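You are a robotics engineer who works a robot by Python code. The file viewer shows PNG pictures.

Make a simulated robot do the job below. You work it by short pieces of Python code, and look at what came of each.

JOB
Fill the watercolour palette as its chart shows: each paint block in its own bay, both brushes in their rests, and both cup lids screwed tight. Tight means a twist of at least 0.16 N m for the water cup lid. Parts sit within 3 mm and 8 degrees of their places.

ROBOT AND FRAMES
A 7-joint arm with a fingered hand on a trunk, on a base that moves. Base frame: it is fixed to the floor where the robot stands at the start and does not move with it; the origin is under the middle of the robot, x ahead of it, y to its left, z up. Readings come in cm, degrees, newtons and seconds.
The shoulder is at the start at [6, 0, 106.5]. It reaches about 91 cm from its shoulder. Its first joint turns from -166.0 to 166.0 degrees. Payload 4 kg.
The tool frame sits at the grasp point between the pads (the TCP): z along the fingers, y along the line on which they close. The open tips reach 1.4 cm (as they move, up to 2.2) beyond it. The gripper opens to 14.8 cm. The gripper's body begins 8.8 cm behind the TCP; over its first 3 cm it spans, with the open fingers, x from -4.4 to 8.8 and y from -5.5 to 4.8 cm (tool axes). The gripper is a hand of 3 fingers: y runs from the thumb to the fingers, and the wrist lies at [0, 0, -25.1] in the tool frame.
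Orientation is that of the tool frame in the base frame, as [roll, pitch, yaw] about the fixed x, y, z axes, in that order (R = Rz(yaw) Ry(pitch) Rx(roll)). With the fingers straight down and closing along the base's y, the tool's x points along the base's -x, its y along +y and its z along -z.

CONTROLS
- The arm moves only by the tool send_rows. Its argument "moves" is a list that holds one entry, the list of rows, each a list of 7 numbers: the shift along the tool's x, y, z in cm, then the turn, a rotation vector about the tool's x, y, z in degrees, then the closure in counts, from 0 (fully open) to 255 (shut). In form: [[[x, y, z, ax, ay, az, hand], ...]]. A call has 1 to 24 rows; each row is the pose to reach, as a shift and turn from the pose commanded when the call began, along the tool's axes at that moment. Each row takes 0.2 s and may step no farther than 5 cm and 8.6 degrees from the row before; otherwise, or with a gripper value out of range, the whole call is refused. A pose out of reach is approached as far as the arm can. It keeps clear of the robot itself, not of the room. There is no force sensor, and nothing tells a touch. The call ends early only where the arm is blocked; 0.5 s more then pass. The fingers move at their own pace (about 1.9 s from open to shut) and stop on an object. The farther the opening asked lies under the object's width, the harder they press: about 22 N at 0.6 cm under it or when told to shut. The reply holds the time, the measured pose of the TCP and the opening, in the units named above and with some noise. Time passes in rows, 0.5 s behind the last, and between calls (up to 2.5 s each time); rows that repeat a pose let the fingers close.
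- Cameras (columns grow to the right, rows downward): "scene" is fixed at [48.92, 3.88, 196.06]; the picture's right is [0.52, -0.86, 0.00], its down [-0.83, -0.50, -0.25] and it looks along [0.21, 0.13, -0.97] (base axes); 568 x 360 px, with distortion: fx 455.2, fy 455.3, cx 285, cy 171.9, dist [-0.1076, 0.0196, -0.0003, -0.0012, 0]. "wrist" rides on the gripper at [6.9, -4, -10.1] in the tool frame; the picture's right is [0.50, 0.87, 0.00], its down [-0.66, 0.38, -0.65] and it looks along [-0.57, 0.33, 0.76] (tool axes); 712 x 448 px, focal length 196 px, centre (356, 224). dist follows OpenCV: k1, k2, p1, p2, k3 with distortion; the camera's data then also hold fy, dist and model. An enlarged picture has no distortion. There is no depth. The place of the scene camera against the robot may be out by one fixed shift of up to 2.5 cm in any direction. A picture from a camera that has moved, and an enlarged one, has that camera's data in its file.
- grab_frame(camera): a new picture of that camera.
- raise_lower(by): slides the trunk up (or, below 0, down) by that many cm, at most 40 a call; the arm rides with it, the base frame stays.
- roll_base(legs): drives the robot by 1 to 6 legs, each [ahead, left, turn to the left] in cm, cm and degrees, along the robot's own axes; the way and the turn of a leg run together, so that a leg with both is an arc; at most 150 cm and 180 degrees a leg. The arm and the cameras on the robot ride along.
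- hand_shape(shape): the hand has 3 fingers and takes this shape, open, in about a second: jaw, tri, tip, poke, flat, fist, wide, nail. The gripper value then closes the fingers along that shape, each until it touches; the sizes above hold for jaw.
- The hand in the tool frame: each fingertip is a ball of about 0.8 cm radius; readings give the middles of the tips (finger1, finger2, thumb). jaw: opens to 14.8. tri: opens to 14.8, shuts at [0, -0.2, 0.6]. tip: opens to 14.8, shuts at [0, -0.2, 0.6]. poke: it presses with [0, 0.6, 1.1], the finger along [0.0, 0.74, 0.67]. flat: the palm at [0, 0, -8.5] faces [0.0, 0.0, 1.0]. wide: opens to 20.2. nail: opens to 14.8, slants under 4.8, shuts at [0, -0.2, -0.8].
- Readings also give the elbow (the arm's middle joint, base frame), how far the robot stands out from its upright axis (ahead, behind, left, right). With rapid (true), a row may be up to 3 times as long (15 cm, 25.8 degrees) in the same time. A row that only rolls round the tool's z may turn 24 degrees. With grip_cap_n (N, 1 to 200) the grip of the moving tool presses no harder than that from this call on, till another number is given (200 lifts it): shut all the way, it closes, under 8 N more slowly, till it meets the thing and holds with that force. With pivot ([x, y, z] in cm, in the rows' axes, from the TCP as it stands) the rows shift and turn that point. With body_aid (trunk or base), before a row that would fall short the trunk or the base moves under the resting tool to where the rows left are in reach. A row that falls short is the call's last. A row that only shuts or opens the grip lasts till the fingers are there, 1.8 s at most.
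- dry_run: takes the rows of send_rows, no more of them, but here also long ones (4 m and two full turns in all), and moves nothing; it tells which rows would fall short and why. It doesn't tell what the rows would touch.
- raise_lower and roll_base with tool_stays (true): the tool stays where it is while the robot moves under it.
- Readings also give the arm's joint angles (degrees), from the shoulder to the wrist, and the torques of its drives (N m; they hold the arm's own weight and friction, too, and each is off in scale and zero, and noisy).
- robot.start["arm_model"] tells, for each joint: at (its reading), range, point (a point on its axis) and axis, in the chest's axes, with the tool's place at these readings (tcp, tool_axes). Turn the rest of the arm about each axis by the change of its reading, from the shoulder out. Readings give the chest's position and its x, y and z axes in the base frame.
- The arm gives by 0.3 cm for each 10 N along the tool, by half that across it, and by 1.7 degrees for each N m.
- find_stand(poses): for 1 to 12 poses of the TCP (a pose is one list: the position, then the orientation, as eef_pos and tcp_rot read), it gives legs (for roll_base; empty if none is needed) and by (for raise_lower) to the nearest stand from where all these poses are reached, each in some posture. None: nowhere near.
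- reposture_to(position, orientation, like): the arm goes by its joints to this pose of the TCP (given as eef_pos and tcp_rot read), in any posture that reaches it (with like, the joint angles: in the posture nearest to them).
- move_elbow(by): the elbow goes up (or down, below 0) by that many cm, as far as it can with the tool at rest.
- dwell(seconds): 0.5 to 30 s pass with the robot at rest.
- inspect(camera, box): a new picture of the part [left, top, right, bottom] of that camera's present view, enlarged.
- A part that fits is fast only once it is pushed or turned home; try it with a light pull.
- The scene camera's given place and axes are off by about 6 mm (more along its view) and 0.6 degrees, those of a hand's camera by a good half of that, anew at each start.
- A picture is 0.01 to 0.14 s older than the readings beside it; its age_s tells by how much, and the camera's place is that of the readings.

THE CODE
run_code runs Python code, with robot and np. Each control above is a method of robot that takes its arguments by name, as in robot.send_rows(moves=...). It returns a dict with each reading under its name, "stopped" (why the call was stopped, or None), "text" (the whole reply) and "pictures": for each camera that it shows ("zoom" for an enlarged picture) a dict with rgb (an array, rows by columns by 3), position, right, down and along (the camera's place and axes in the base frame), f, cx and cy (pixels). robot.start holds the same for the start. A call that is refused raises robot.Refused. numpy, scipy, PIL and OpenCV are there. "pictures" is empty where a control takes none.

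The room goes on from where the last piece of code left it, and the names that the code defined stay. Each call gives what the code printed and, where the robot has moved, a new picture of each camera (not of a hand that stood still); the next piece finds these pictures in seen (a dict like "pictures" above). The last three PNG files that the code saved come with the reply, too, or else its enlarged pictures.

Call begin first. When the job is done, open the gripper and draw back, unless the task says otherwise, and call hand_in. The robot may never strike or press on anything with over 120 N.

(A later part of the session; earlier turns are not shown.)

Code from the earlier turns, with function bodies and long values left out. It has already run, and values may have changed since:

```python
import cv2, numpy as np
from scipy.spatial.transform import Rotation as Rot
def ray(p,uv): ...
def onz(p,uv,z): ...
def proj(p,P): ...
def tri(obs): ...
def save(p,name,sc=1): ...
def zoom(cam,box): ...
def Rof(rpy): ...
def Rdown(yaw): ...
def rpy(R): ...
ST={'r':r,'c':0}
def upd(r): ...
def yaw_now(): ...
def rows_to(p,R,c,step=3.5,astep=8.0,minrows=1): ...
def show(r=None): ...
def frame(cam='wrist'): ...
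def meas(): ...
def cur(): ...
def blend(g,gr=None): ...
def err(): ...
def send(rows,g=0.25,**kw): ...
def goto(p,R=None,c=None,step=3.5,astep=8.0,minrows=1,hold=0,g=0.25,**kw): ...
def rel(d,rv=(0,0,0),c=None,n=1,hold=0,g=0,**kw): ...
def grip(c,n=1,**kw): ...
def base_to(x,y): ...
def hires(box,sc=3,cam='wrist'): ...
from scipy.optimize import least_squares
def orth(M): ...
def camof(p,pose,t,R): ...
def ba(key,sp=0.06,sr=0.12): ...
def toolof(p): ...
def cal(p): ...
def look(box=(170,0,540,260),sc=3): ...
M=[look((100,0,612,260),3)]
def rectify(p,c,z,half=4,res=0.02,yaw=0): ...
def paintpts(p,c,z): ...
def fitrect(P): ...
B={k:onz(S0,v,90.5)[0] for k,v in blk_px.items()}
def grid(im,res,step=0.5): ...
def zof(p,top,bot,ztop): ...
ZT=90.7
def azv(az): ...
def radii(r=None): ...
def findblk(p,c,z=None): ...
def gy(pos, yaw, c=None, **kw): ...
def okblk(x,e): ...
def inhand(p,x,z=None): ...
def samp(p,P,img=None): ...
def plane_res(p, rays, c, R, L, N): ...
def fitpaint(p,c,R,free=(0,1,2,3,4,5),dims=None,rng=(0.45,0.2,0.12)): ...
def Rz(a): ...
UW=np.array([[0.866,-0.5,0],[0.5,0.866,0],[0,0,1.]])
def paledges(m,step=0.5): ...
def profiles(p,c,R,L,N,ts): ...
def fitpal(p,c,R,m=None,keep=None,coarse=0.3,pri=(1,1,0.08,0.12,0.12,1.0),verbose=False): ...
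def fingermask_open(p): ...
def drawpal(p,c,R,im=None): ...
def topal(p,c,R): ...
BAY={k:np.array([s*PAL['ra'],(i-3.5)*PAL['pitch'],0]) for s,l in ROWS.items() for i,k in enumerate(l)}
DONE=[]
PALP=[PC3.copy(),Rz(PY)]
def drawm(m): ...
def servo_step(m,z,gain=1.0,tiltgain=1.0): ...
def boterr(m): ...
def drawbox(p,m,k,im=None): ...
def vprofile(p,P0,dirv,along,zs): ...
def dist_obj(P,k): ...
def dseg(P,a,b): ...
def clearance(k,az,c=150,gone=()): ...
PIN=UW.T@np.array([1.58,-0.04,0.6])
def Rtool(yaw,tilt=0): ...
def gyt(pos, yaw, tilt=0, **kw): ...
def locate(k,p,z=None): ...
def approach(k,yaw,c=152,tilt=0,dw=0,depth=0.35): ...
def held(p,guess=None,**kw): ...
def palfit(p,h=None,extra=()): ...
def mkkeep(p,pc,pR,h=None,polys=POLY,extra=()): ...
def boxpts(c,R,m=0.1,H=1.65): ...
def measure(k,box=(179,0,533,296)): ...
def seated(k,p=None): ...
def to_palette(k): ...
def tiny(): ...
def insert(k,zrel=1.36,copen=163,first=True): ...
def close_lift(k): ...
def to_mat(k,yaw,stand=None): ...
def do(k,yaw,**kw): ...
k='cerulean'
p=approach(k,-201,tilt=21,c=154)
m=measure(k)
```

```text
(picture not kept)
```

```python
def do(k,yaw,stand=None,ins={},**kw):
    kw.setdefault('depth',0.42)
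    to_mat(k,yaw,stand);approach(k,yaw,**kw);close_lift(k);to_palette(k);insert(k,**ins)
def to_mat(k,yaw,stand=None):
    b=ST['r']['robot x, y, heading'];x,y=B[k][:2]
    gyt((b[0]+50,b[1]+6,100),float(np.clip(yaw,-150,50)),0,c=150)
    if stand is None:
        sy=float(np.clip(y+4,-22,12));stand=(float(np.clip(x-60,6,13.0-0.1*sy)),sy)
    base_to(*stand)
tiny();do('turq',83,stand=(8,-12),c=156)
```

```text
turq at [59.67   8.844 90.521] 23.3 offset from pinch (az,left,up) [ 0.027 -0.009 -0.099] elbow z 129.75 q7 -124.9
  held [ 1.32 -0.    0.37] [-0.8  0.7 22.4] 48 [3.01 2.65 2.99]
  loc [-0.29  0.39  4.25] ang [-5.4 -0.3  0.6] pal [ 0.11  0.   -0.09] n114 mad 0.014
Traceback (most recent call last):
  File "code48", line 11, in <module>
    tiny();do('turq',83,stand=(8,-12),c=156)
           ~~^^^^^^^^^^^^^^^^^^^^^^^^^^^^^^^
  File "code48", line 4, in do
    to_mat(k,yaw,stand);approach(k,yaw,**kw);close_lift(k);to_palette(k);insert(k,**ins)
                                                                         ~~~~~~^^^^^^^^^
  File "code43", line 5, in insert
    m=measure(k)
  File "code41", line 29, in measure
    if h['n']<36: save(p,'a.png');raise RuntimeError('held fit bad %s'%h)
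                                  ^^^^^^^^^^^^^^^^^^^^^^^^^^^^^^^^^^^^^^^
RuntimeError: held fit bad {'c': array([58.447, 31.358, 91.608]), 'R': array([[ 0.993,  0.113, -0.016],
       [-0.114,  0.991, -0.068],
       [ 0.008,  0.069,  0.998]]), 'e': 0.004089200109454021, 'n': 34, 'uwz': array([0.796, 0.138, 1.211]), 'ang': array([ 3.978, -0.45 , -6.562])}
at 304 s; pictures: scene, wrist, t.png, a.png
```

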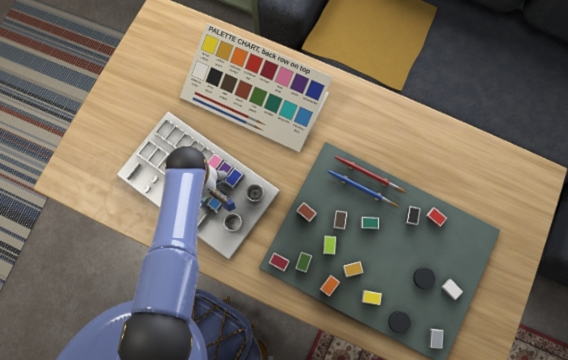

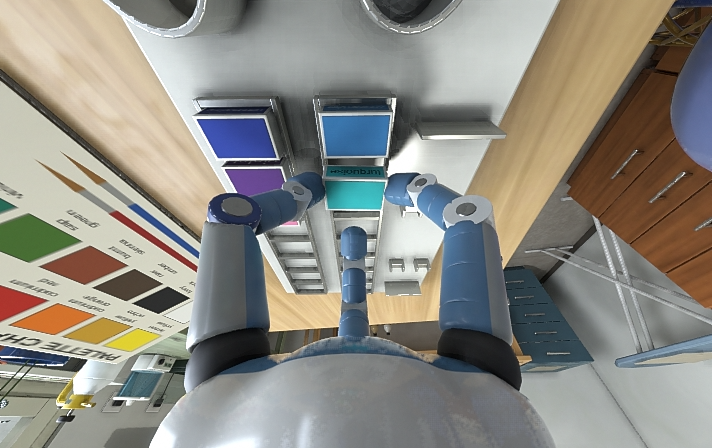

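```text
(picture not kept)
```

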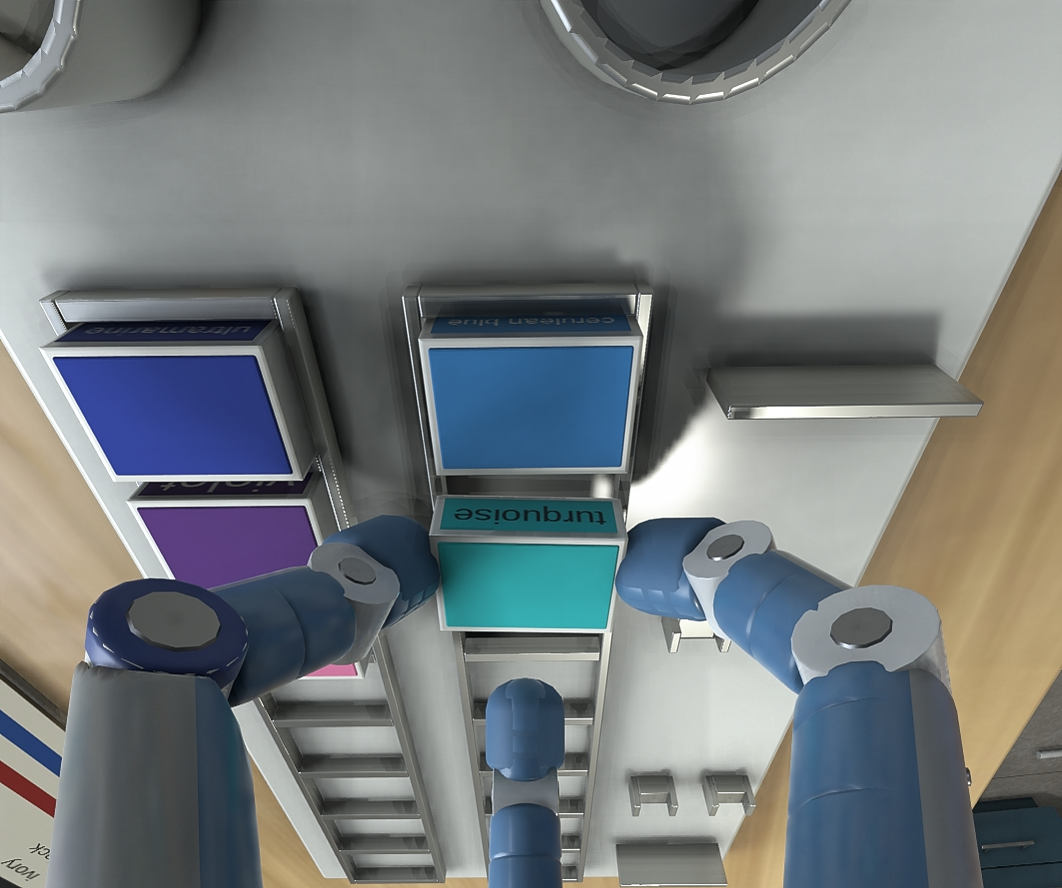

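```python
def held(p,guess=None,**kw):
    t,Rt=p['raw'];c=t+Rt@ST['hT'][0];R=Rt@ST['hT'][1]
    if ST.get('blind'): c2,R2,e,n=c,R,0,48
    else:
        res=[]
        for rng in[(0.15,0.1,0.1),(0.25,0.15,0.1),(0.45,0.2,0.12)]:
            try: o=fitpaint(p,c,R,rng=rng)
            except Exception as ex: continue
            if np.linalg.norm(o[0]-c)<0.6: res.append(o)
        c2,R2,e,n=max(res,key=lambda o:o[3]) if res else (c,R,1,0)
    if n>=36: ST['hT']=(Rt.T@(c2-t),Rt.T@R2)
    return dict(c=c2,R=R2,e=e,n=n,uwz=UW@(Rt.T@(c2-t)),ang=np.array(rpy(R2)))
tiny();insert('turq',first=False)
```

```text
loc [0.07 0.03 2.57] ang [-1.5  0.  -1.9] pal [ 0.06 -0.12 -0.27] n127 mad 0.012
  loc [-0.04 -0.06  1.39] ang [-1.6  0.2 -0.5] pal [ 0.1  -0.09 -0.26] n122 mad 0.014
  turq SEAT loc [-0.05 -0.13  1.26] ang [-0.2 -0.1  0.1] n42
at 309 s; pictures: scene, wrist, t.png
```

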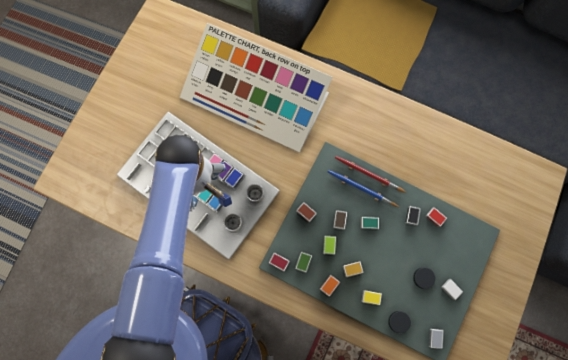

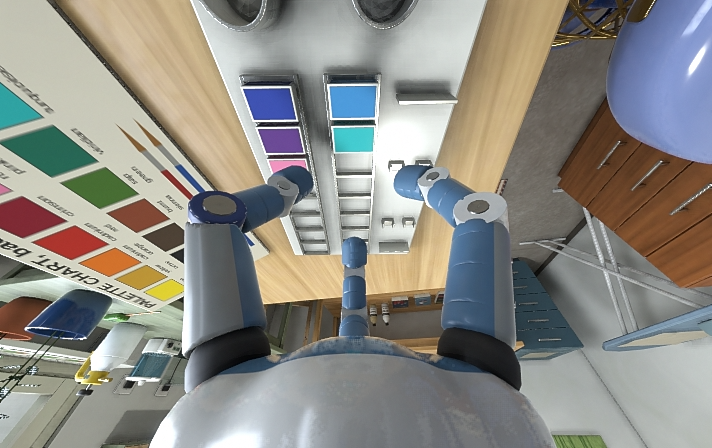

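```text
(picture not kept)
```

```python
tiny();do('viridian',-181,ins=dict(copen=166))
gone=[]
for k in ['sap','crimson','red','sienna','orange','ochre','lemon','umber','black','white']:
    print(k,[(round(B[k][2]+d-30),str(clearance(k,B[k][2]+d,154,gone=gone))) for d in(-90,90)]);gone.append(k)
```

```text
viridian at [72.938 -5.8   90.525] -61.5 offset from pinch (az,left,up) [0.033 0.038 0.034] elbow z 130.06 q7 83.4
  held [1.3  0.06 0.2 ] [  4.    0.6 -62. ] 48 [3.17 2.8  3.06]
  loc [-0.16  0.25  4.44] ang [-7.3 -0.8 -0.7] pal [ 0.11 -0.11 -0.28] n125 mad 0.012
  loc [-0.01 -0.01  2.32] ang [-0.9  0.1 -0.2] pal [ 0.13  0.09 -0.22] n129 mad 0.013
  loc [-0.03 -0.05  1.4 ] ang [-1.1  0.1 -0.2] pal [ 0.03 -0.04 -0.23] n129 mad 0.013
  viridian SEAT loc [-0.02 -0.1   1.24] ang [0.  0.2 0.3] n48
sap [(-109, "(np.float64(0.49), 'orange/0')"), (71, "(np.float64(-0.35), 'crimson/0')")]
crimson [(-206, "(np.float64(6.79), 'lime/120')"), (-26, "(np.float64(5.28), 'sienna/0')")]
red [(-40, "(np.float64(0.31), 'black/120')"), (140, "(np.float64(0.83), 'black/240')")]
sienna [(-39, "(np.float64(2.71), 'lime/240')"), (141, "(np.float64(2.76), 'umber/120')")]
orange [(-126, "(np.float64(0.79), 'ochre/120')"), (54, "(np.float64(0.36), 'ochre/240')")]
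ochre [(-165, "(np.float64(0.03), 'lemon/0')"), (15, "(np.float64(1.75), 'lime/0')")]
lemon [(-189, "(np.float64(2.46), 'lidB/120')"), (-9, "(np.float64(1.95), 'lidB/240')")]
umber [(-98, "(np.float64(-0.21), 'lime/240')"), (82, "(np.float64(0.16), 'lime/120')")]
black [(-102, "(np.float64(0.97), 'brush/120')"), (78, "(np.float64(0.33), 'brush/0')")]
white [(-46, "(np.float64(0.56), 'lidA/120')"), (134, "(np.float64(1.04), 'lidA/240')")]
at 345 s; pictures: scene, wrist, t.png
```

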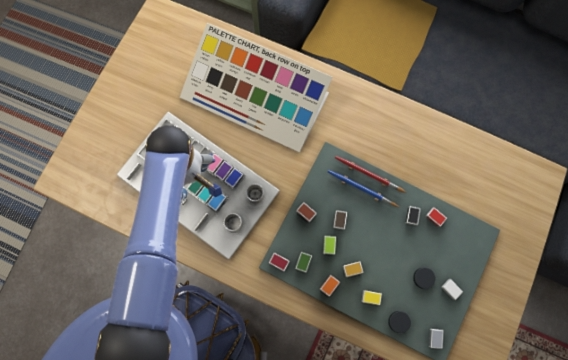

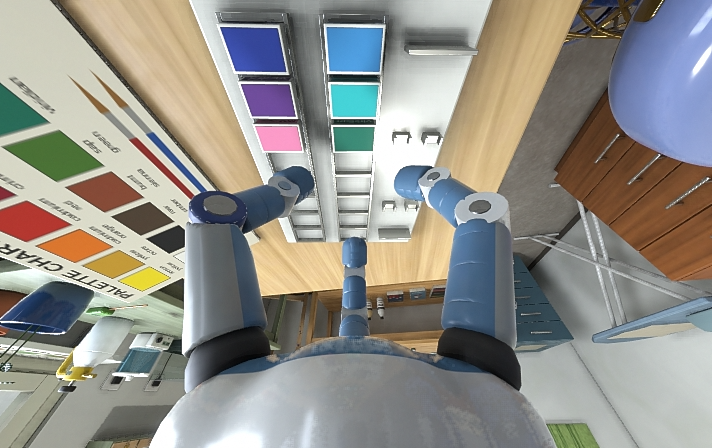

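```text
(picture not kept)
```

```python
tiny();do('sap',-109,c=154);do('crimson',-26)
```

```text
sap at [56.703  2.81  90.701] 11.1 offset from pinch (az,left,up) [-0.114  0.044 -0.024] elbow z 134.58 q7 15.9
  held [1.49 0.02 0.25] [ 1.9  0.9 10.5] 48 [3.16 2.91 2.94]
  loc [ 0.08 -0.02  4.21] ang [-2.5 -0.8 -0.8] pal [ 0.05  0.05 -0.09] n134 mad 0.013
  loc [-0.11 -0.11  2.49] ang [-0.3 -0.1  0.2] pal [-0.02  0.03 -0.17] n137 mad 0.012
  loc [-0.06 -0.21  1.45] ang [ 8.6 -0.   0.1] pal [-0.    0.14 -0.18] n134 mad 0.012
Traceback (most recent call last):
  File "code51", line 2, in <module>
    tiny();do('sap',-109,c=154);do('crimson',-26)
           ~~^^^^^^^^^^^^^^^^^^
  File "code48", line 4, in do
    to_mat(k,yaw,stand);approach(k,yaw,**kw);close_lift(k);to_palette(k);insert(k,**ins)
                                                                         ~~~~~~^^^^^^^^^
  File "code43", line 12, in insert
    if m['loc'][2]>1.6 or abs(m['loc'][:2]).max()>0.28 or abs(m['ang']).max()>8: save(m['p'],'a.png');raise RuntimeError('not in')
                                                                                                      ^^^^^^^^^^^^^^^^^^^^^^^^^^^^
RuntimeError: not in
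at 372 s; pictures: scene, wrist, t.png, a.png
```

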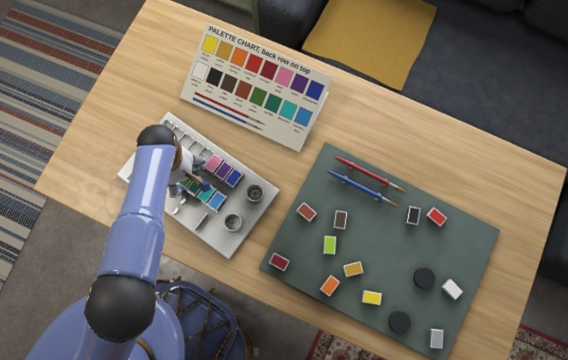

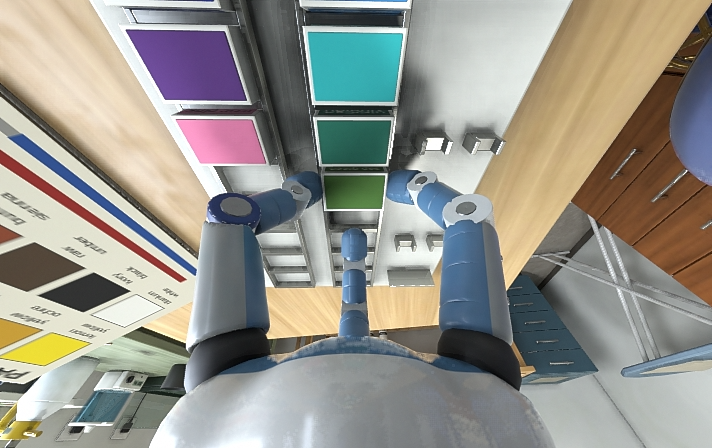

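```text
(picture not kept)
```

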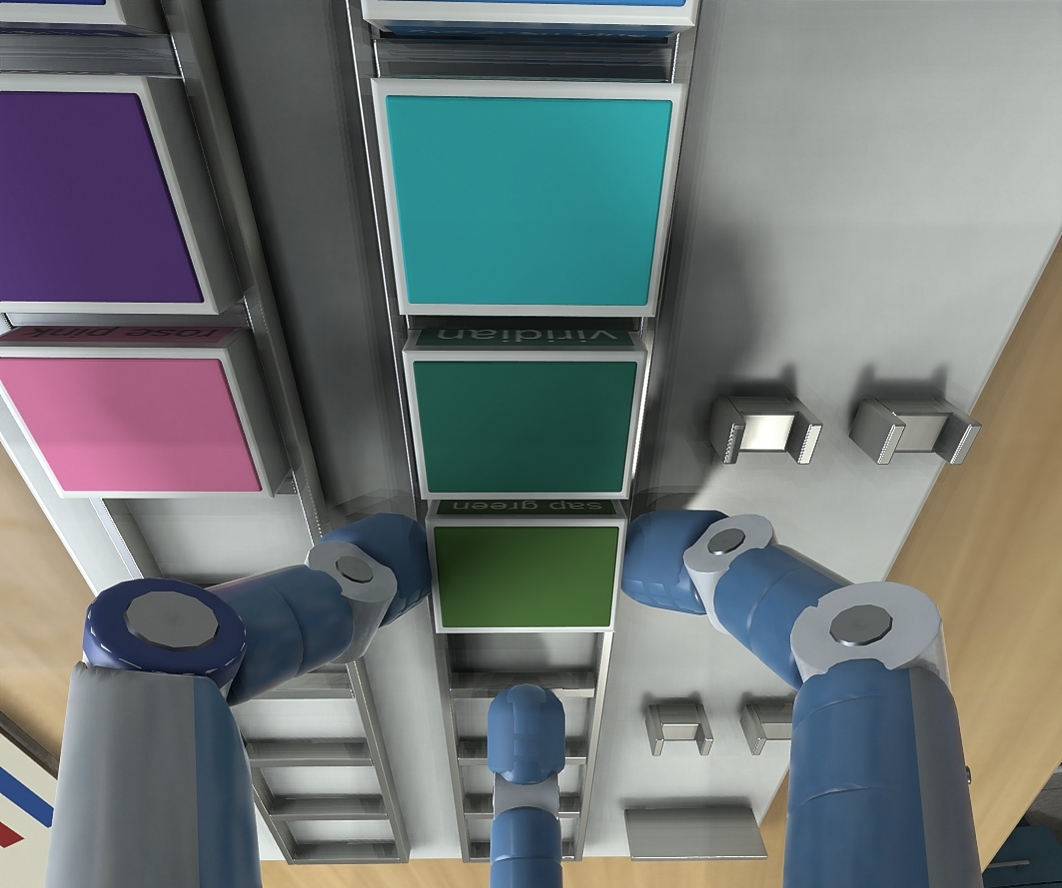

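```python
def release(k,copen=163):
    grip(copen,3);rel((0,0,3),n=4)
    if not ST.get('blind'):
        loc,ang,q=seated(k)
        if abs(loc[2]-1.24)>0.13 or abs(loc[:2]).max()>0.19 or abs(ang).max()>3: save(q,'a.png');raise RuntimeError('not seated')
    DONE.append(k);rel((0,0,5),n=2,c=150)
def settle(k,m):
    for i in range(2):
        if abs(m['ang']).max()<4.5 and m['loc'][2]<1.55: break
        if abs(boterr(m)).max()>0.3: break
        rel(m['pR']@[np.clip(-m['loc'][0]-0.03,-.15,.15),np.clip(-m['loc'][1]-0.06,-.2,.2),0],hold=1);m=measure(k)
    if m['loc'][2]>1.6 or abs(m['loc'][:2]).max()>0.28 or abs(m['ang']).max()>7: save(m['p'],'a.png');raise RuntimeError('not in')
def insert(k,zrel=1.36,copen=163,first=True):
    if first: m=measure(k);servo_step(m,2.25)
    for i in range(5):
        m=measure(k)
        if abs(boterr(m)).max()<0.12 and abs(m['ang'][2])<2.2 and abs(m['ang'][:2]).max()<3 and m['loc'][2]<2.6: break
        servo_step(m,2.25,gain=0.8)
    else: raise RuntimeError('servo did not settle')
    be=boterr(m);d=m['pR']@[-be[0]*0.8,-be[1]*0.8,zrel-m['loc'][2]]
    Rc=cur()[1];rows=[[*(Rc.T@(d*[1,1,f])),0,0,0,ST['c']] for f in(0.1,0.2,0.45,0.75,1,1)];send(rows,g=0)
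    settle(k,measure(k));release(k,copen)
tiny();settle('sap',ST['m']);release('sap');do('crimson',-26)
```

```text
loc [-0.03 -0.15  1.51] ang [ 6.4 -0.   0. ] pal [-0.04 -0.04 -0.34] n130 mad 0.013
  loc [-0.   -0.01  1.52] ang [ 0.3 -0.2 -0.1] pal [-0.01  0.1  -0.2 ] n130 mad 0.012
  sap SEAT loc [ 0.01 -0.02  1.26] ang [-0.3 -0.1 -0.2] n48
crimson at [53.682  7.603 90.615] -86.6 offset from pinch (az,left,up) [-0.082  0.059 -0.004] elbow z 135.25 q7 -58.5
  held [ 1.49 -0.04  0.22] [ -1.5  -0.3 -87.9] 48 [3.02 2.58 2.91]
  loc [-0.09 -0.13  4.13] ang [-3.7  0.3 -1.3] pal [ 0.08  0.05 -0.13] n133 mad 0.016
  loc [-0.02 -0.15  2.23] ang [-1.1 -0.8  1. ] pal [ 0.16  0.   -0.25] n140 mad 0.016
  loc [ 0.05 -0.04  2.38] ang [ 0.1  0.3 -0.1] pal [ 0.27  0.16 -0.1 ] n133 mad 0.017
  loc [0.07 0.03 1.36] ang [-2.4  0.9  0. ] pal [ 0.25  0.   -0.2 ] n135 mad 0.016
  crimson SEAT loc [ 0.05 -0.07  1.28] ang [-0.3  0.1  0. ] n48
at 405 s; pictures: scene, wrist, t.png
```

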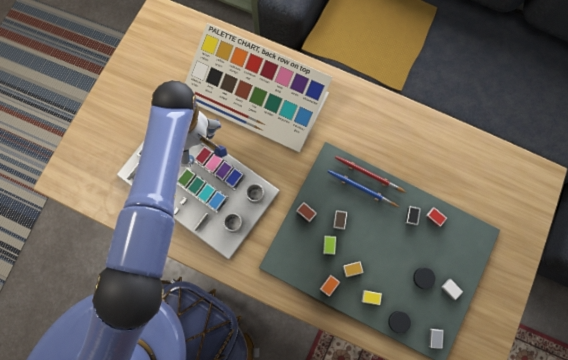

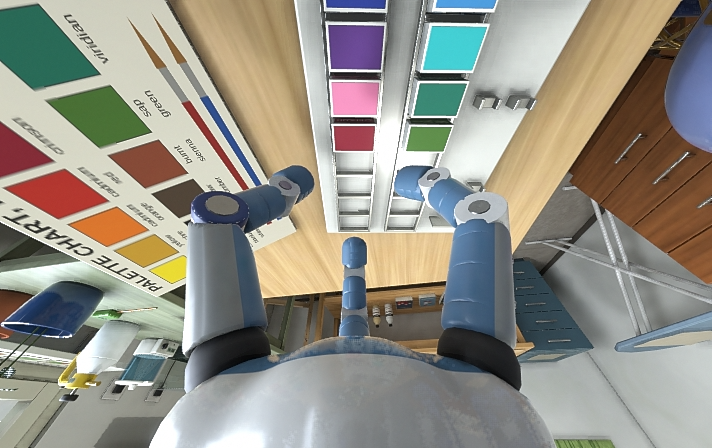

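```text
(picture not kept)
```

```python
tiny();do('red',-220,c=154,stand=(14.5,-19));do('sienna',-39)
```

```text
red at [ 82.58  -18.87   90.565] 80.1 offset from pinch (az,left,up) [ 0.02   0.021 -0.016] elbow z 122.46 q7 122.4
  held [ 1.4  -0.03  0.26] [-2.2  0.5 79. ] 48 [2.99 2.73 2.99]
  loc [-0.25  0.07  4.42] ang [-6.6  0.1 -0.3] pal [ 0.12  0.15 -0.16] n107 mad 0.011
  loc [ 0.05 -0.19  2.37] ang [-0.5  0.3 -0.4] pal [ 0.17  0.15 -0.29] n115 mad 0.012
  loc [0.09 0.03 2.25] ang [-0.5  0.4  0.1] pal [ 0.12  0.17 -0.36] n111 mad 0.009
  loc [-0.01 -0.27  1.49] ang [ 7.6  0.2 -0.1] pal [ 0.17  0.28 -0.14] n101 mad 0.019
  loc [-0.03 -0.17  1.53] ang [ 4.9  0.1 -0. ] pal [ 0.23  0.21 -0.26] n107 mad 0.017
  loc [-0.05 -0.03  1.57] ang [ 1.4  0.2 -0. ] pal [ 0.17  0.11 -0.26] n99 mad 0.014
  red SEAT loc [-0.03 -0.1   1.28] ang [-0.2  0.  -0.1] n48
sienna at [67.025  8.303 90.708] 80.4 offset from pinch (az,left,up) [ 0.044  0.013 -0.128] elbow z 128.22 q7 -46.7
  held [1.35 0.02 0.17] [ 3.1  0.1 80.3] 48 [3.1  2.78 3.  ]
  loc [-0.05  0.1   4.23] ang [-8.3 -0.6 -0.6] pal [ 0.01  0.05 -0.23] n114 mad 0.016
  loc [-0.14  0.02  2.29] ang [-1.9 -0.5 -0. ] pal [ 0.09  0.1  -0.25] n104 mad 0.014
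  loc [ 0.04 -0.03  2.34] ang [ 0.1 -0.7 -0. ] pal [ 0.01  0.13 -0.25] n94 mad 0.013
  loc [-0.08  0.07  1.33] ang [-3.9 -1.2 -0.1] pal [ 0.09  0.06 -0.27] n95 mad 0.013
  sienna SEAT loc [-0.05 -0.02  1.23] ang [ 0.  0. -0.] n48
at 479 s; pictures: scene, wrist, t.png
```

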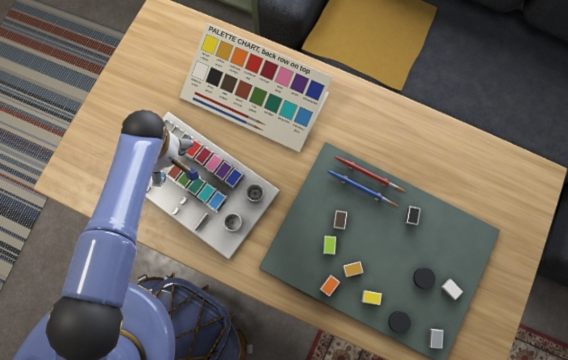

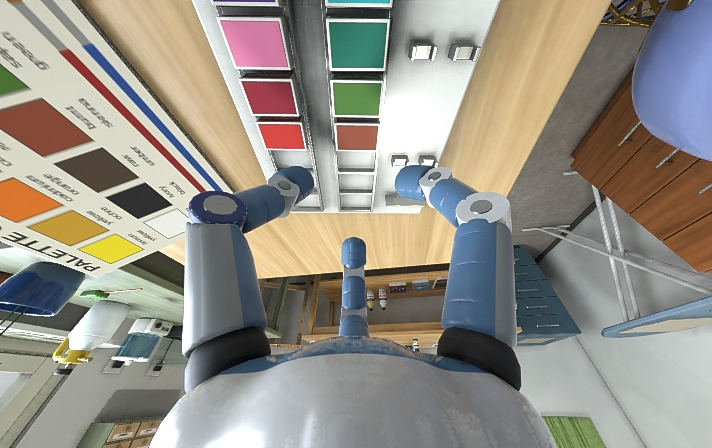

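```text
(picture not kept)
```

```python
def nbfit(p,k0=None):
    pR=PALP[1];res=[];t=p['raw'][0]
    cand=sorted([k for k in DONE if k!='white'],key=lambda k:np.linalg.norm((PALP[0]+pR@BAY[k]-(t+p['position'])/2)[:2]))[:4]
    for k in cand:
        c0=PALP[0]+pR@(BAY[k]+[0,0,1.26]);best=None
        for rng in[(0.45,0.2,0.12),(0.25,0.15,0.1)]:
            try: o=fitpaint(p,c0,pR,free=(0,1,2,5),rng=rng)
            except Exception: continue
            if best is None or o[3]>best[3]: best=o
        if best and best[3]>=42 and np.linalg.norm(best[0]-c0)<0.7: res.append(best[0]-pR@(BAY[k]+[-0.02,-0.07,1.26]))
    return (np.mean(res,0),len(res)) if res else (None,0)
def palfit(p,h=None,extra=()):
    c0,nn=nbfit(p)
    if nn==0: c0=PALP[0];co=0.42;pri=(1,1,0.15,0.12,0.12,1.0)
    else: co=0;pri=(0.06,0.05,0.06,0.12,0.12,1.0)
    pc,pR,d=fitpal(p,c0,PALP[1],keep=mkkeep(p,c0,PALP[1],h,extra=extra),coarse=co,pri=pri)
    print(f'   [nb {nn} edge-nb {np.round(pc-c0,2)}]',end='')
    return pc,pR,d
def measure(k,box=(179,0,533,296)):
    p=look(box,3);h=held(p)
    if h['n']<36: save(p,'a.png');raise RuntimeError('held fit bad %s'%h)
    pc,pR,d=palfit(p,h)
    loc=pR.T@(h['c']-pc)-BAY[k];Rl=pR.T@h['R']
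    if Rl[0,0]<0: Rl=Rl@Rz(180)
    ang=Rot.from_matrix(Rl).as_rotvec(degrees=True)
    m=ST['m']=dict(p=p,h=h,pc=pc,pR=pR,loc=loc,ang=ang,d=d);mad=np.median(abs(d['r']))
    print(f"  loc {np.round(loc,2)} ang {np.round(ang,1)} n{len(d['r'])} mad {mad:.3f}")
    if mad>0.032 or len(d['r'])<20: save(drawm(m),'a.png');raise RuntimeError('palette fit doubtful')
    PALP[0]=pc.copy();return m
tiny();do('orange',-126,c=154);do('umber',82,stand=(12,-14),c=157,ins=dict(copen=166))
```

```text
orange at [55.388 -4.925 90.621] -6.4 offset from pinch (az,left,up) [-0.034 -0.006 -0.057] elbow z 135.68 q7 30.2
  held [1.42 0.03 0.34] [ 1.6  1.6 -6.5] 48 [3.17 2.78 3.04]
   [nb 3 edge-nb [-0.04 -0.02 -0.01]]  loc [-0.07 -0.02  4.21] ang [-5.7 -0.5 -1.1] n88 mad 0.017
   [nb 3 edge-nb [-0.03  0.    0.01]]  loc [ 0.04 -0.12  2.4 ] ang [-0.8  0.3  0.3] n81 mad 0.013
   [nb 3 edge-nb [-0.04  0.02 -0.01]]  loc [-0.01 -0.06  2.34] ang [ 0.2 -0.4 -1.2] n78 mad 0.017
   [nb 3 edge-nb [-0.04  0.    0.01]]  loc [ 0.04 -0.06  1.32] ang [-1.4 -0.  -0.3] n74 mad 0.012
   [nb 3 edge-nb [-0.04  0.03 -0.03]]  orange SEAT loc [ 0.06 -0.15  1.3 ] ang [-0.1  0.1  0.1] n47
umber at [69.724  0.446 90.685] 22.1 offset from pinch (az,left,up) [ 0.128 -0.082 -0.137] elbow z 127.59 q7 -138.5
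  held [ 1.29 -0.04  0.12] [-0.9 -0.1 20.4] 48 [2.91 2.47 3.  ]
   [nb 3 edge-nb [ 0.04 -0.08  0.01]]  loc [-0.31  0.03  4.41] ang [-7.   0.7 -1.7] n81 mad 0.014
   [nb 3 edge-nb [ 0.03 -0.01  0.01]]  loc [ 0.08 -0.07  2.32] ang [-0.8  0.2 -0.8] n65 mad 0.020
   [nb 3 edge-nb [0.02 0.   0.02]]  loc [ 0.06 -0.05  1.47] ang [-3.6  0.8  0.1] n67 mad 0.018
   [nb 3 edge-nb [ 0.03 -0.06  0.02]]  umber SEAT loc [ 0.04 -0.07  1.25] ang [-0.1  0.   0. ] n48
at 547 s; pictures: scene, wrist, t.png
```

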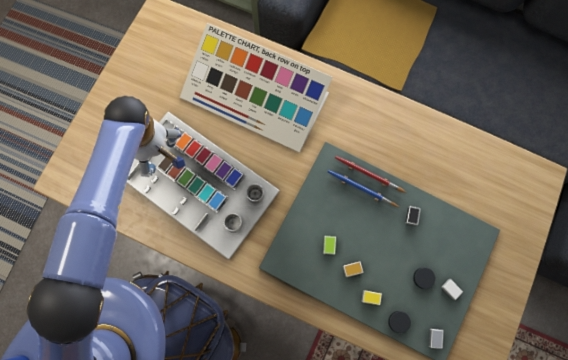

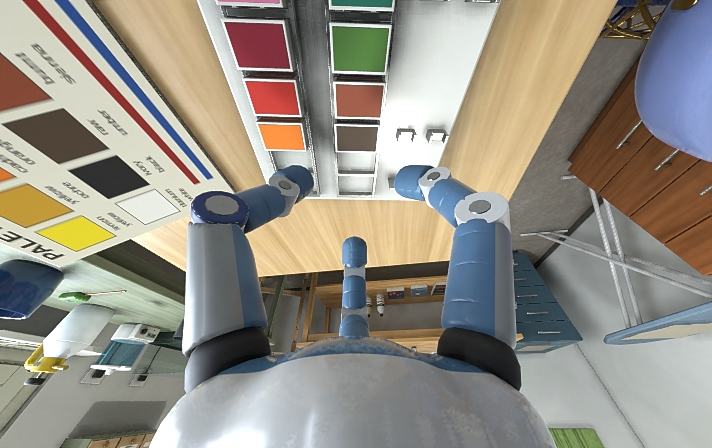

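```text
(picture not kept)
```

```python
tiny();do('ochre',15);do('black',-102,stand=(14.2,-13))
```

```text
ochre at [61.39  -7.809 90.617] -44.8 offset from pinch (az,left,up) [ 0.091  0.04  -0.047] elbow z 131.05 q7 -97.5
  held [ 1.27 -0.05  0.25] [ -3.    0.6 -46.6] 46 [3.05 2.36 2.95]
   [nb 3 edge-nb [-0.06 -0.02 -0.  ]]  loc [-0.2  -0.3   4.29] ang [-6.5  0.4 -1.5] n75 mad 0.016
   [nb 3 edge-nb [-0.05 -0.04  0.01]]  loc [0.07 0.03 2.4 ] ang [-0.4 -0.1  0.3] n60 mad 0.020
   [nb 3 edge-nb [-0.05  0.03  0.01]]  loc [-0.   -0.02  1.3 ] ang [-3.  -1.3 -0.9] n51 mad 0.011
   [nb 3 edge-nb [-0.07  0.02 -0.01]]  ochre SEAT loc [ 0.05 -0.1   1.3 ] ang [-0.  -0.1 -0. ] n46
black at [ 79.717 -13.727  90.716] 18.3 offset from pinch (az,left,up) [ 0.031  0.047 -0.044] elbow z 123.91 q7 8.7
  held [ 1.44 -0.01  0.2 ] [ 1.7 -0.6 18. ] 48 [3.06 2.83 3.06]
   [nb 3 edge-nb [-0.03 -0.06  0.03]]  loc [-0.12 -0.16  4.45] ang [-7.2  1.  -1.1] n55 mad 0.013
   [nb 3 edge-nb [0.01 0.05 0.  ]]  loc [ 0.01 -0.11  2.37] ang [-0.4 -0.4  0.2] n49 mad 0.017
   [nb 3 edge-nb [0.01 0.04 0.  ]]  loc [-0.07  0.1   2.23] ang [-0.1 -1.3 -1.1] n54 mad 0.014
   [nb 3 edge-nb [-0.    0.04  0.04]]  loc [ 0.   -0.08  1.54] ang [-1.9 -0.6 -0.2] n41 mad 0.010
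   [nb 3 edge-nb [0.   0.02 0.  ]]  black SEAT loc [ 0.04 -0.12  1.3 ] ang [-0.1  0.1 -0.2] n48
at 614 s; pictures: scene, wrist, t.png
```

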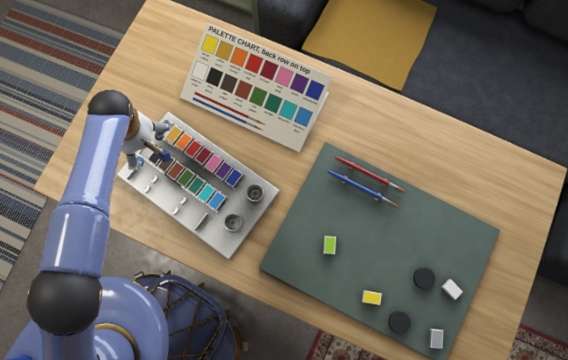

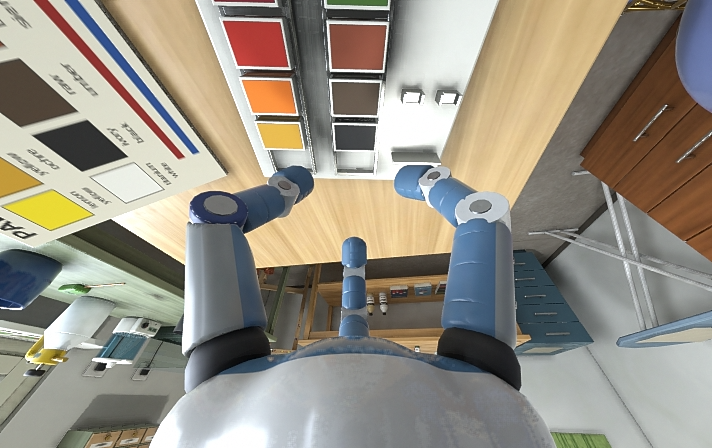

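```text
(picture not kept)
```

```python
tiny();do('lemon',-9)
k='white';to_mat(k,-226,stand=(10,-22))
gyt(np.array([*B[k][:2],ZT+3.3])-Rtool(-226)@PIN+[0,0,3],-226,0,c=152);rel((0,0,-3),n=2,hold=2)
p=look((297,115,416,190),6);save(p,'a.png',1.5)
```

```text
lemon at [ 58.107 -14.768  90.652] -68.9 offset from pinch (az,left,up) [ 0.009  0.029 -0.12 ] elbow z 132.58 q7 -77.0
  held [1.41 0.01 0.19] [ -4.2  -0.2 -69.8] 48 [3.02 2.7  3.06]
   [nb 3 edge-nb [-0.07 -0.02 -0.01]]  loc [-0.12 -0.04  4.48] ang [-3.7  0.1 -1.8] n58 mad 0.016
   [nb 3 edge-nb [-0.05  0.02  0.  ]]  loc [-0.06 -0.11  2.2 ] ang [-0.6  0.1 -0.5] n45 mad 0.023
   [nb 3 edge-nb [-0.05 -0.    0.  ]]  loc [-0.05 -0.06  2.26] ang [-0.5  0.2  0.2] n44 mad 0.014
   [nb 3 edge-nb [-0.07  0.    0.01]]  loc [-0.01 -0.02  1.45] ang [-1.1 -0.2 -0.3] n38 mad 0.012
   [nb 3 edge-nb [-0.08  0.   -0.  ]]  lemon SEAT loc [-0.03 -0.11  1.26] ang [-1.4  0.2  0.9] n44
at 658 s; pictures: scene, wrist, t.png, a.png
```

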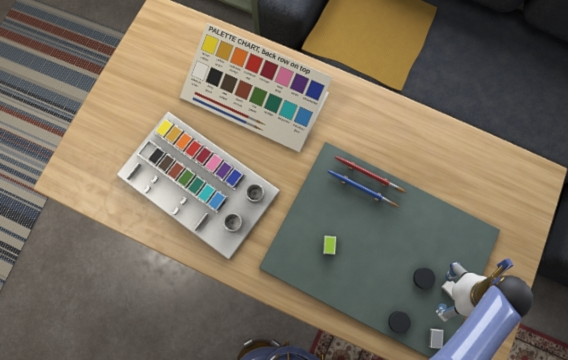

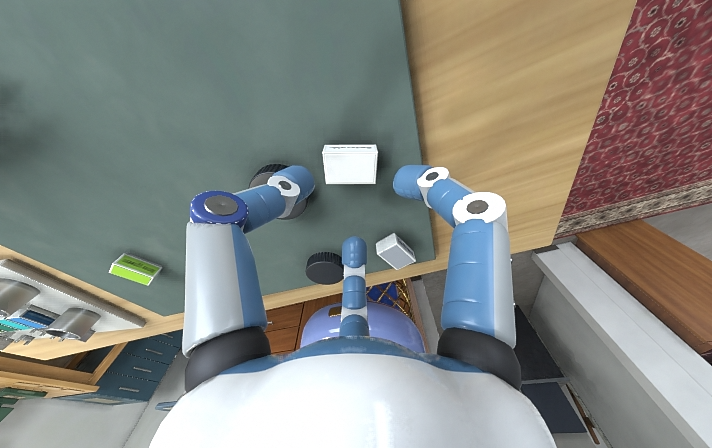

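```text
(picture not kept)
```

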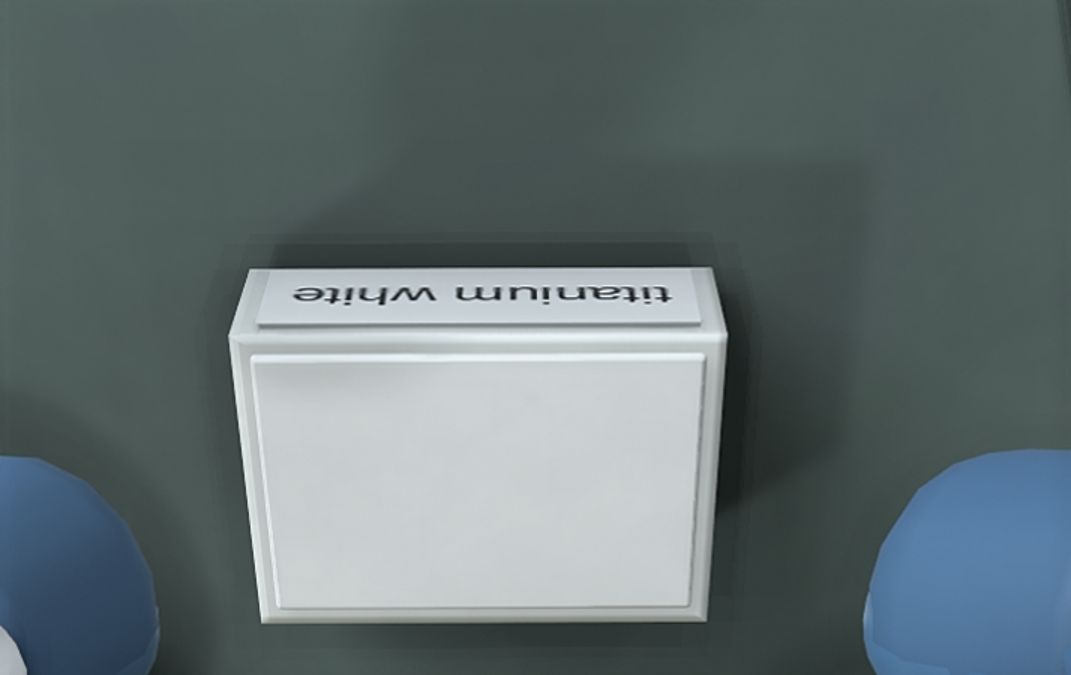

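```python
BOX=np.array([[sx*1.95,sy*1.275,z] for sx in(-1,1) for sy in(-1,1) for z in(-0.06,-1.57)])
def sil_fit(p,c,R,free=(0,1,2,5)):
    g=cv2.GaussianBlur(p['rgb'],(0,0),0.8).astype(int);m=((g.min(2)>128)&(g.max(2)-g.min(2)<40)).astype(np.uint8)
    m=cv2.morphologyEx(m,cv2.MORPH_CLOSE,np.ones((5,5)));_,lab=cv2.connectedComponents(m)
    uv=proj(p,c)[0].astype(int);l=lab[uv[1],uv[0]];assert l>0
    cs=max(cv2.findContours((lab==l).astype(np.uint8),cv2.RETR_EXTERNAL,cv2.CHAIN_APPROX_NONE)[0],key=len)[::3,0].astype(float)
    def up(x):
        v=np.zeros(6);v[list(free)]=x;return c+R@v[:3],R@Rot.from_rotvec(v[3:],degrees=True).as_matrix()
    def f(x):
        cc,RR=up(x);P=proj(p,cc+BOX@RR.T);H=P[cv2.convexHull(P.astype(np.float32),returnPoints=False)[:,0]]
        E=np.roll(H,-1,0)-H;Nn=np.stack([E[:,1],-E[:,0]],1);Nn/=np.linalg.norm(Nn,axis=1,keepdims=True)
        if ((H.mean(0)-H[0])@Nn[0])>0: Nn=-Nn
        return np.max(np.einsum('nkd,kd->nk',cs[:,None]-H[None],Nn),1)+0.5
    x=np.zeros(len(free))
    for fs in(5,1): s=least_squares(f,x,loss='cauchy',f_scale=fs,diff_step=None);x=s.x
    cc,RR=up(x);return cc,RR,np.median(abs(s.fun))
def locate_white(p):
    c,R,e=sil_fit(p,np.array([*B['white'][:2],ZT]),Rz(B['white'][2]));print('  white',c,round(rpy(R)[2],1),round(e,2))
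    if e>1.5 or abs(c[2]-ZT)>0.6: save(p,'a.png');raise RuntimeError('white fit')
    return c,rpy(R)[2]
locate_white(p)
p=approach('white',-226,depth=0.42)
o=ST['o']
if abs(o[0])>0.15 or abs(o[2])>0.12: rel(Rz(ST['yaw']+30)@(o*[1,0,1]),hold=1)
grip(168,2,grip_cap_n=10);grip(180,4);rel((0,0,2.5),n=4,hold=1)
p=look((297,145,416,220),6);t,Rt=p['raw']
c,R,e=sil_fit(p,t+Rt@ST['hT'][0],Rt@ST['hT'][1],free=range(6));ST['hT']=(Rt.T@(c-t),Rt.T@R);print(UW@ST['hT'][0],rpy(R),e)
def drawheld(p):
    t,Rt=p['raw'];im=p['rgb'].copy();P=proj(p,t+Rt@ST['hT'][0]+BOX@(Rt@ST['hT'][1]).T)
    for uv in P: cv2.circle(im,(int(uv[0]*8),int(uv[1]*8)),14,(255,0,0),-1,cv2.LINE_AA,3)
    return im
save(drawheld(p),'a.png')
rel((0,0,5.5),n=3);to_palette('white')
pw=look((297,145,416,220),6);save(drawheld(pw),'b.png',1.5)
```

```text
white [ 69.378 -29.989  90.759] 74.0 0.61
  white [ 69.394 -30.029  90.796] 74.1 0.29
  white [ 69.294 -29.966  90.643] 74.1 0.57
  white [ 69.5   -30.072  90.72 ] 74.2 0.57
  white [ 69.491 -30.039  90.541] 74.3 0.73
white at [ 69.491 -30.039  90.541] 74.3 offset from pinch (az,left,up) [ 0.069  0.034 -0.026] elbow z 129.54 q7 113.5
[ 1.256 -0.015  0.375] [np.float64(-4.021459661883165), np.float64(2.798375976906636), np.float64(74.48906926585764)] 0.4932405273563585
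at 683 s; pictures: scene, wrist, a.png, b.png
```

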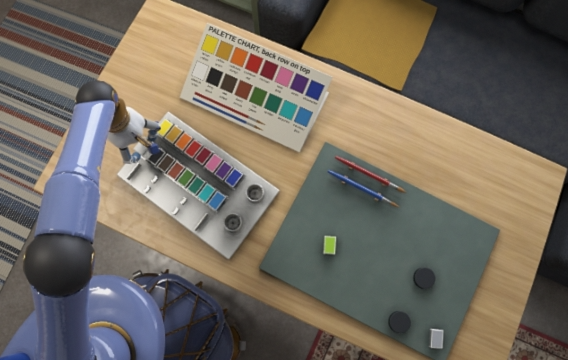

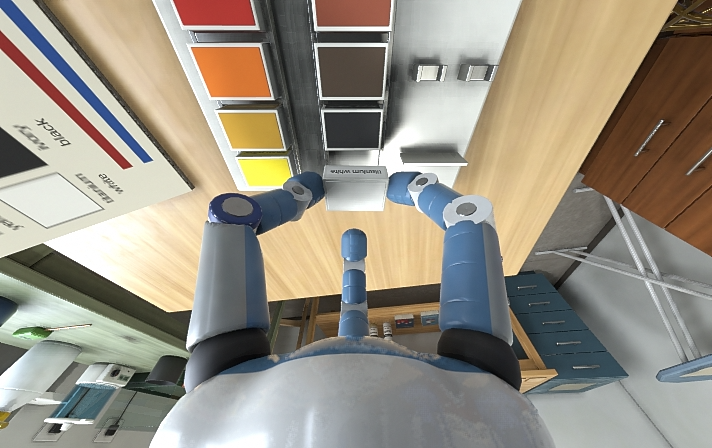

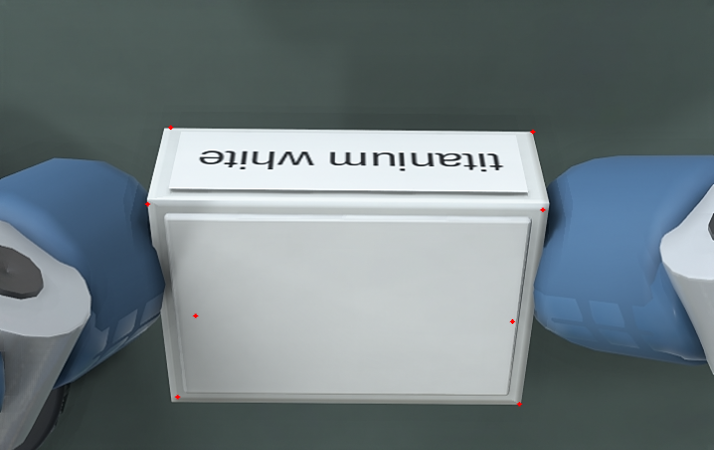

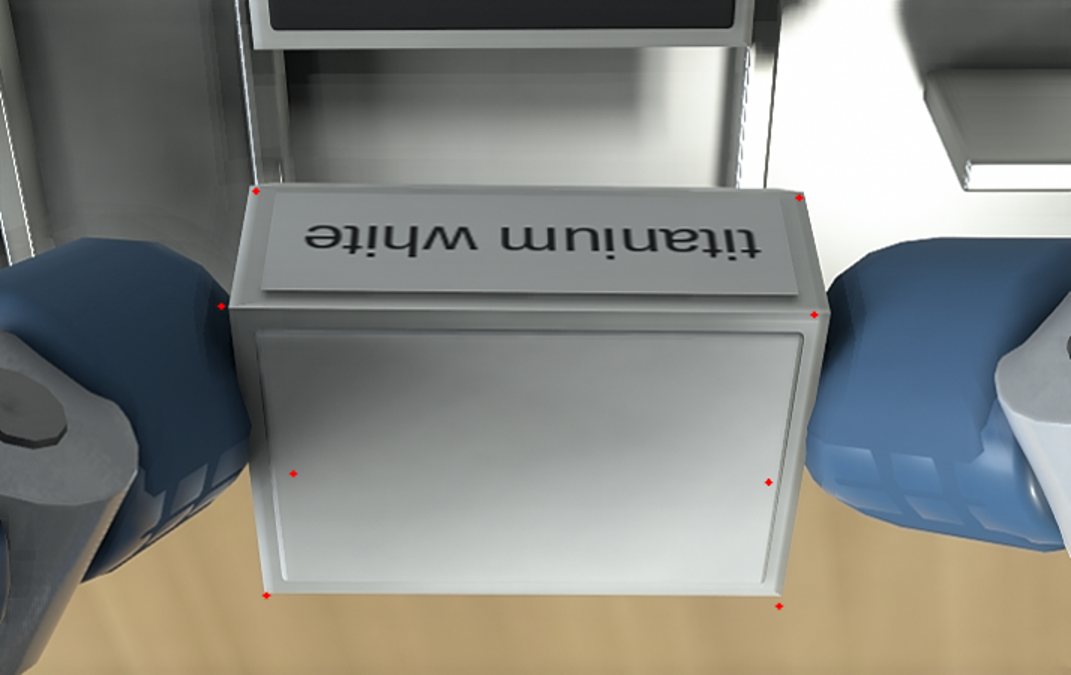

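```python
def pnp_white(p,uv,sc=1.5):
    t,Rt=p['raw'];c=t+Rt@ST['hT'][0];R=Rt@ST['hT'][1]
    sx=np.sign((R[:,0]@p['right']));sy=np.sign(R[:,1]@(p['position']-c))
    L=np.array([[-1.95,1.275,-1.55],[1.95,1.275,-1.55],[-1.95,1.275,-.06],[1.95,1.275,-.06],[-1.95,-1.275,-.06],[1.95,-1.275,-.06],[-1.8,1.127,-0.02],[1.8,1.127,-0.02],[-1.8,-1.127,0],[1.8,-1.127,0]])*[sx,sy,1]
    uv=(np.array(uv,float)+0.5)/sc-0.5
    def up(v): return c+R@v[:3],R@Rot.from_rotvec(v[3:],degrees=True).as_matrix()
    s=least_squares(lambda v:(proj(p,up(v)[0]+L@up(v)[1].T)-uv).ravel(),np.zeros(6),loss='soft_l1')
    c,R=up(s.x);ST['hT']=(Rt.T@(c-t),Rt.T@R);print('pnp',UW@ST['hT'][0],np.round(rpy(R),1),np.round(s.fun,1))
pnp_white(pw,[(249,188),(804,193),(229,308),(831,314),(264,594),(783,597),(256,331),(804,334),(283,581),(766,584)])
ST['blind']=True
m=measure('white');servo_step(m,2.35);m=measure('white');servo_step(m,2.3,gain=0.7);m=measure('white')
pw=look((297,145,416,220),6);save(drawheld(pw),'b.png',1.5)
```

```text
pnp [1.326 0.052 0.29 ] [-6.4 -0.5 -5.4] [ 1.4 -2.1 -0.5 -1.8  0.4  0.  -0.5 -0.7  1.   0.1 -0.8 -0.3 -1.   0.   0.7  0.9  0.1  3.  -0.5  2.4]
   [nb 3 edge-nb [-0.04 -0.05  0.01]]  loc [-0.15 -0.15  4.74] ang [-6.4 -0.5 -1.2] n51 mad 0.014
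   [nb 3 edge-nb [-0.04  0.06  0.03]]  loc [-0.06 -0.25  2.25] ang [-0.2 -0.5  0.1] n47 mad 0.017
   [nb 3 edge-nb [-0.03  0.05  0.04]]  loc [-0.04 -0.06  2.37] ang [-0.2 -0.6  0.1] n46 mad 0.005
at 685 s; pictures: scene, wrist, b.png
```

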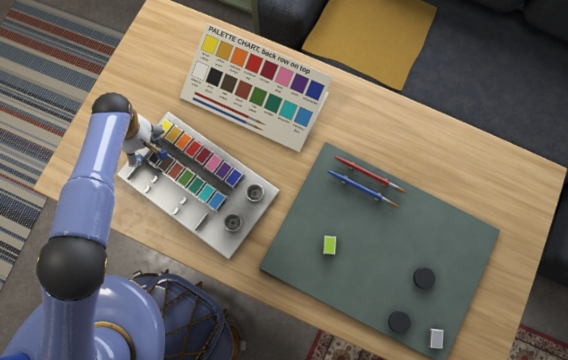

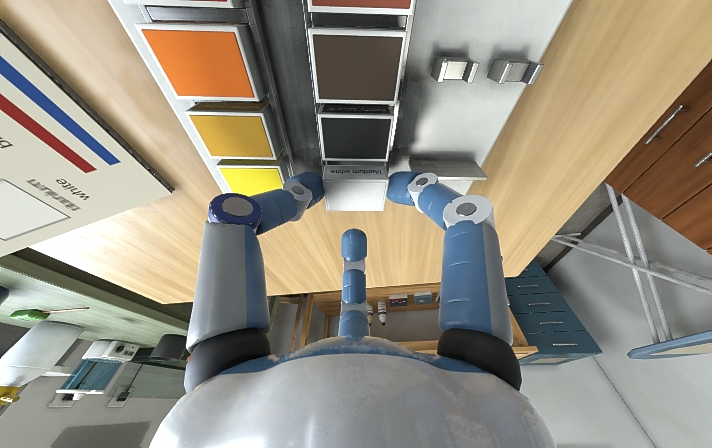

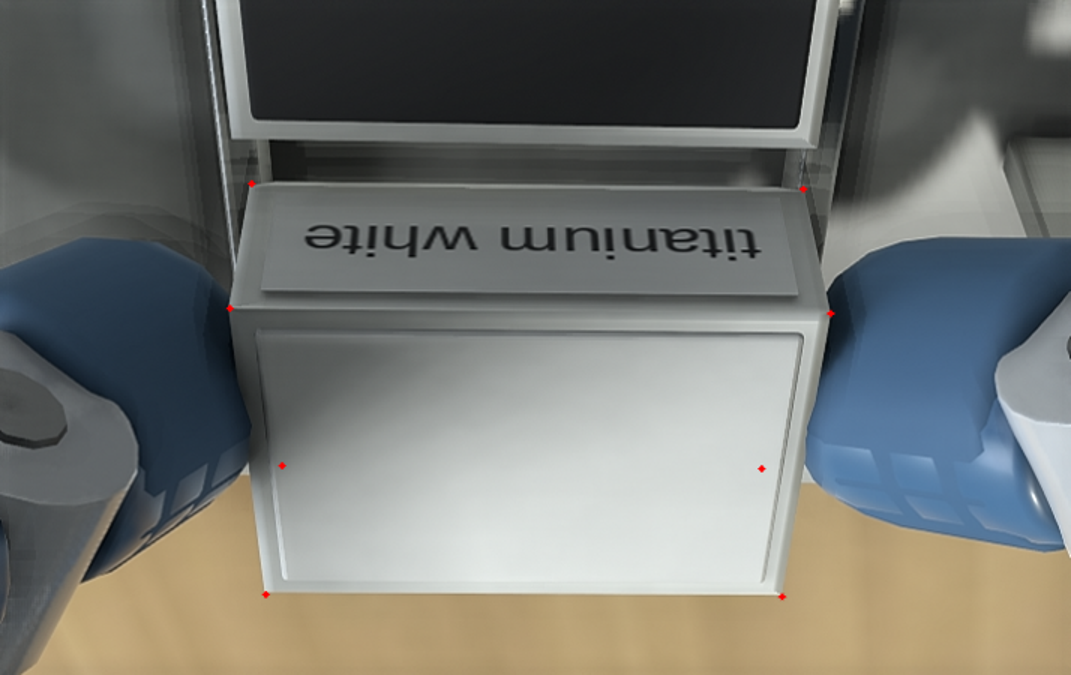

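```python
be=boterr(m);d=m['pR']@[-be[0]*0.8,-be[1]*0.5,1.48-m['loc'][2]]
Rc=cur()[1];send([[*(Rc.T@(d*[1,1,f])),0,0,0,ST['c']] for f in(0.1,0.2,0.45,0.75,1,1)],g=0)
m=measure('white');pw=look((297,145,416,220),6);save(drawheld(pw),'b.png',1.5)
```

```text
[nb 3 edge-nb [-0.02  0.05  0.05]]  loc [ 0.01 -0.03  1.63] ang [-0.2 -0.5  0. ] n40 mad 0.011
at 686 s; pictures: scene, wrist, b.png
```

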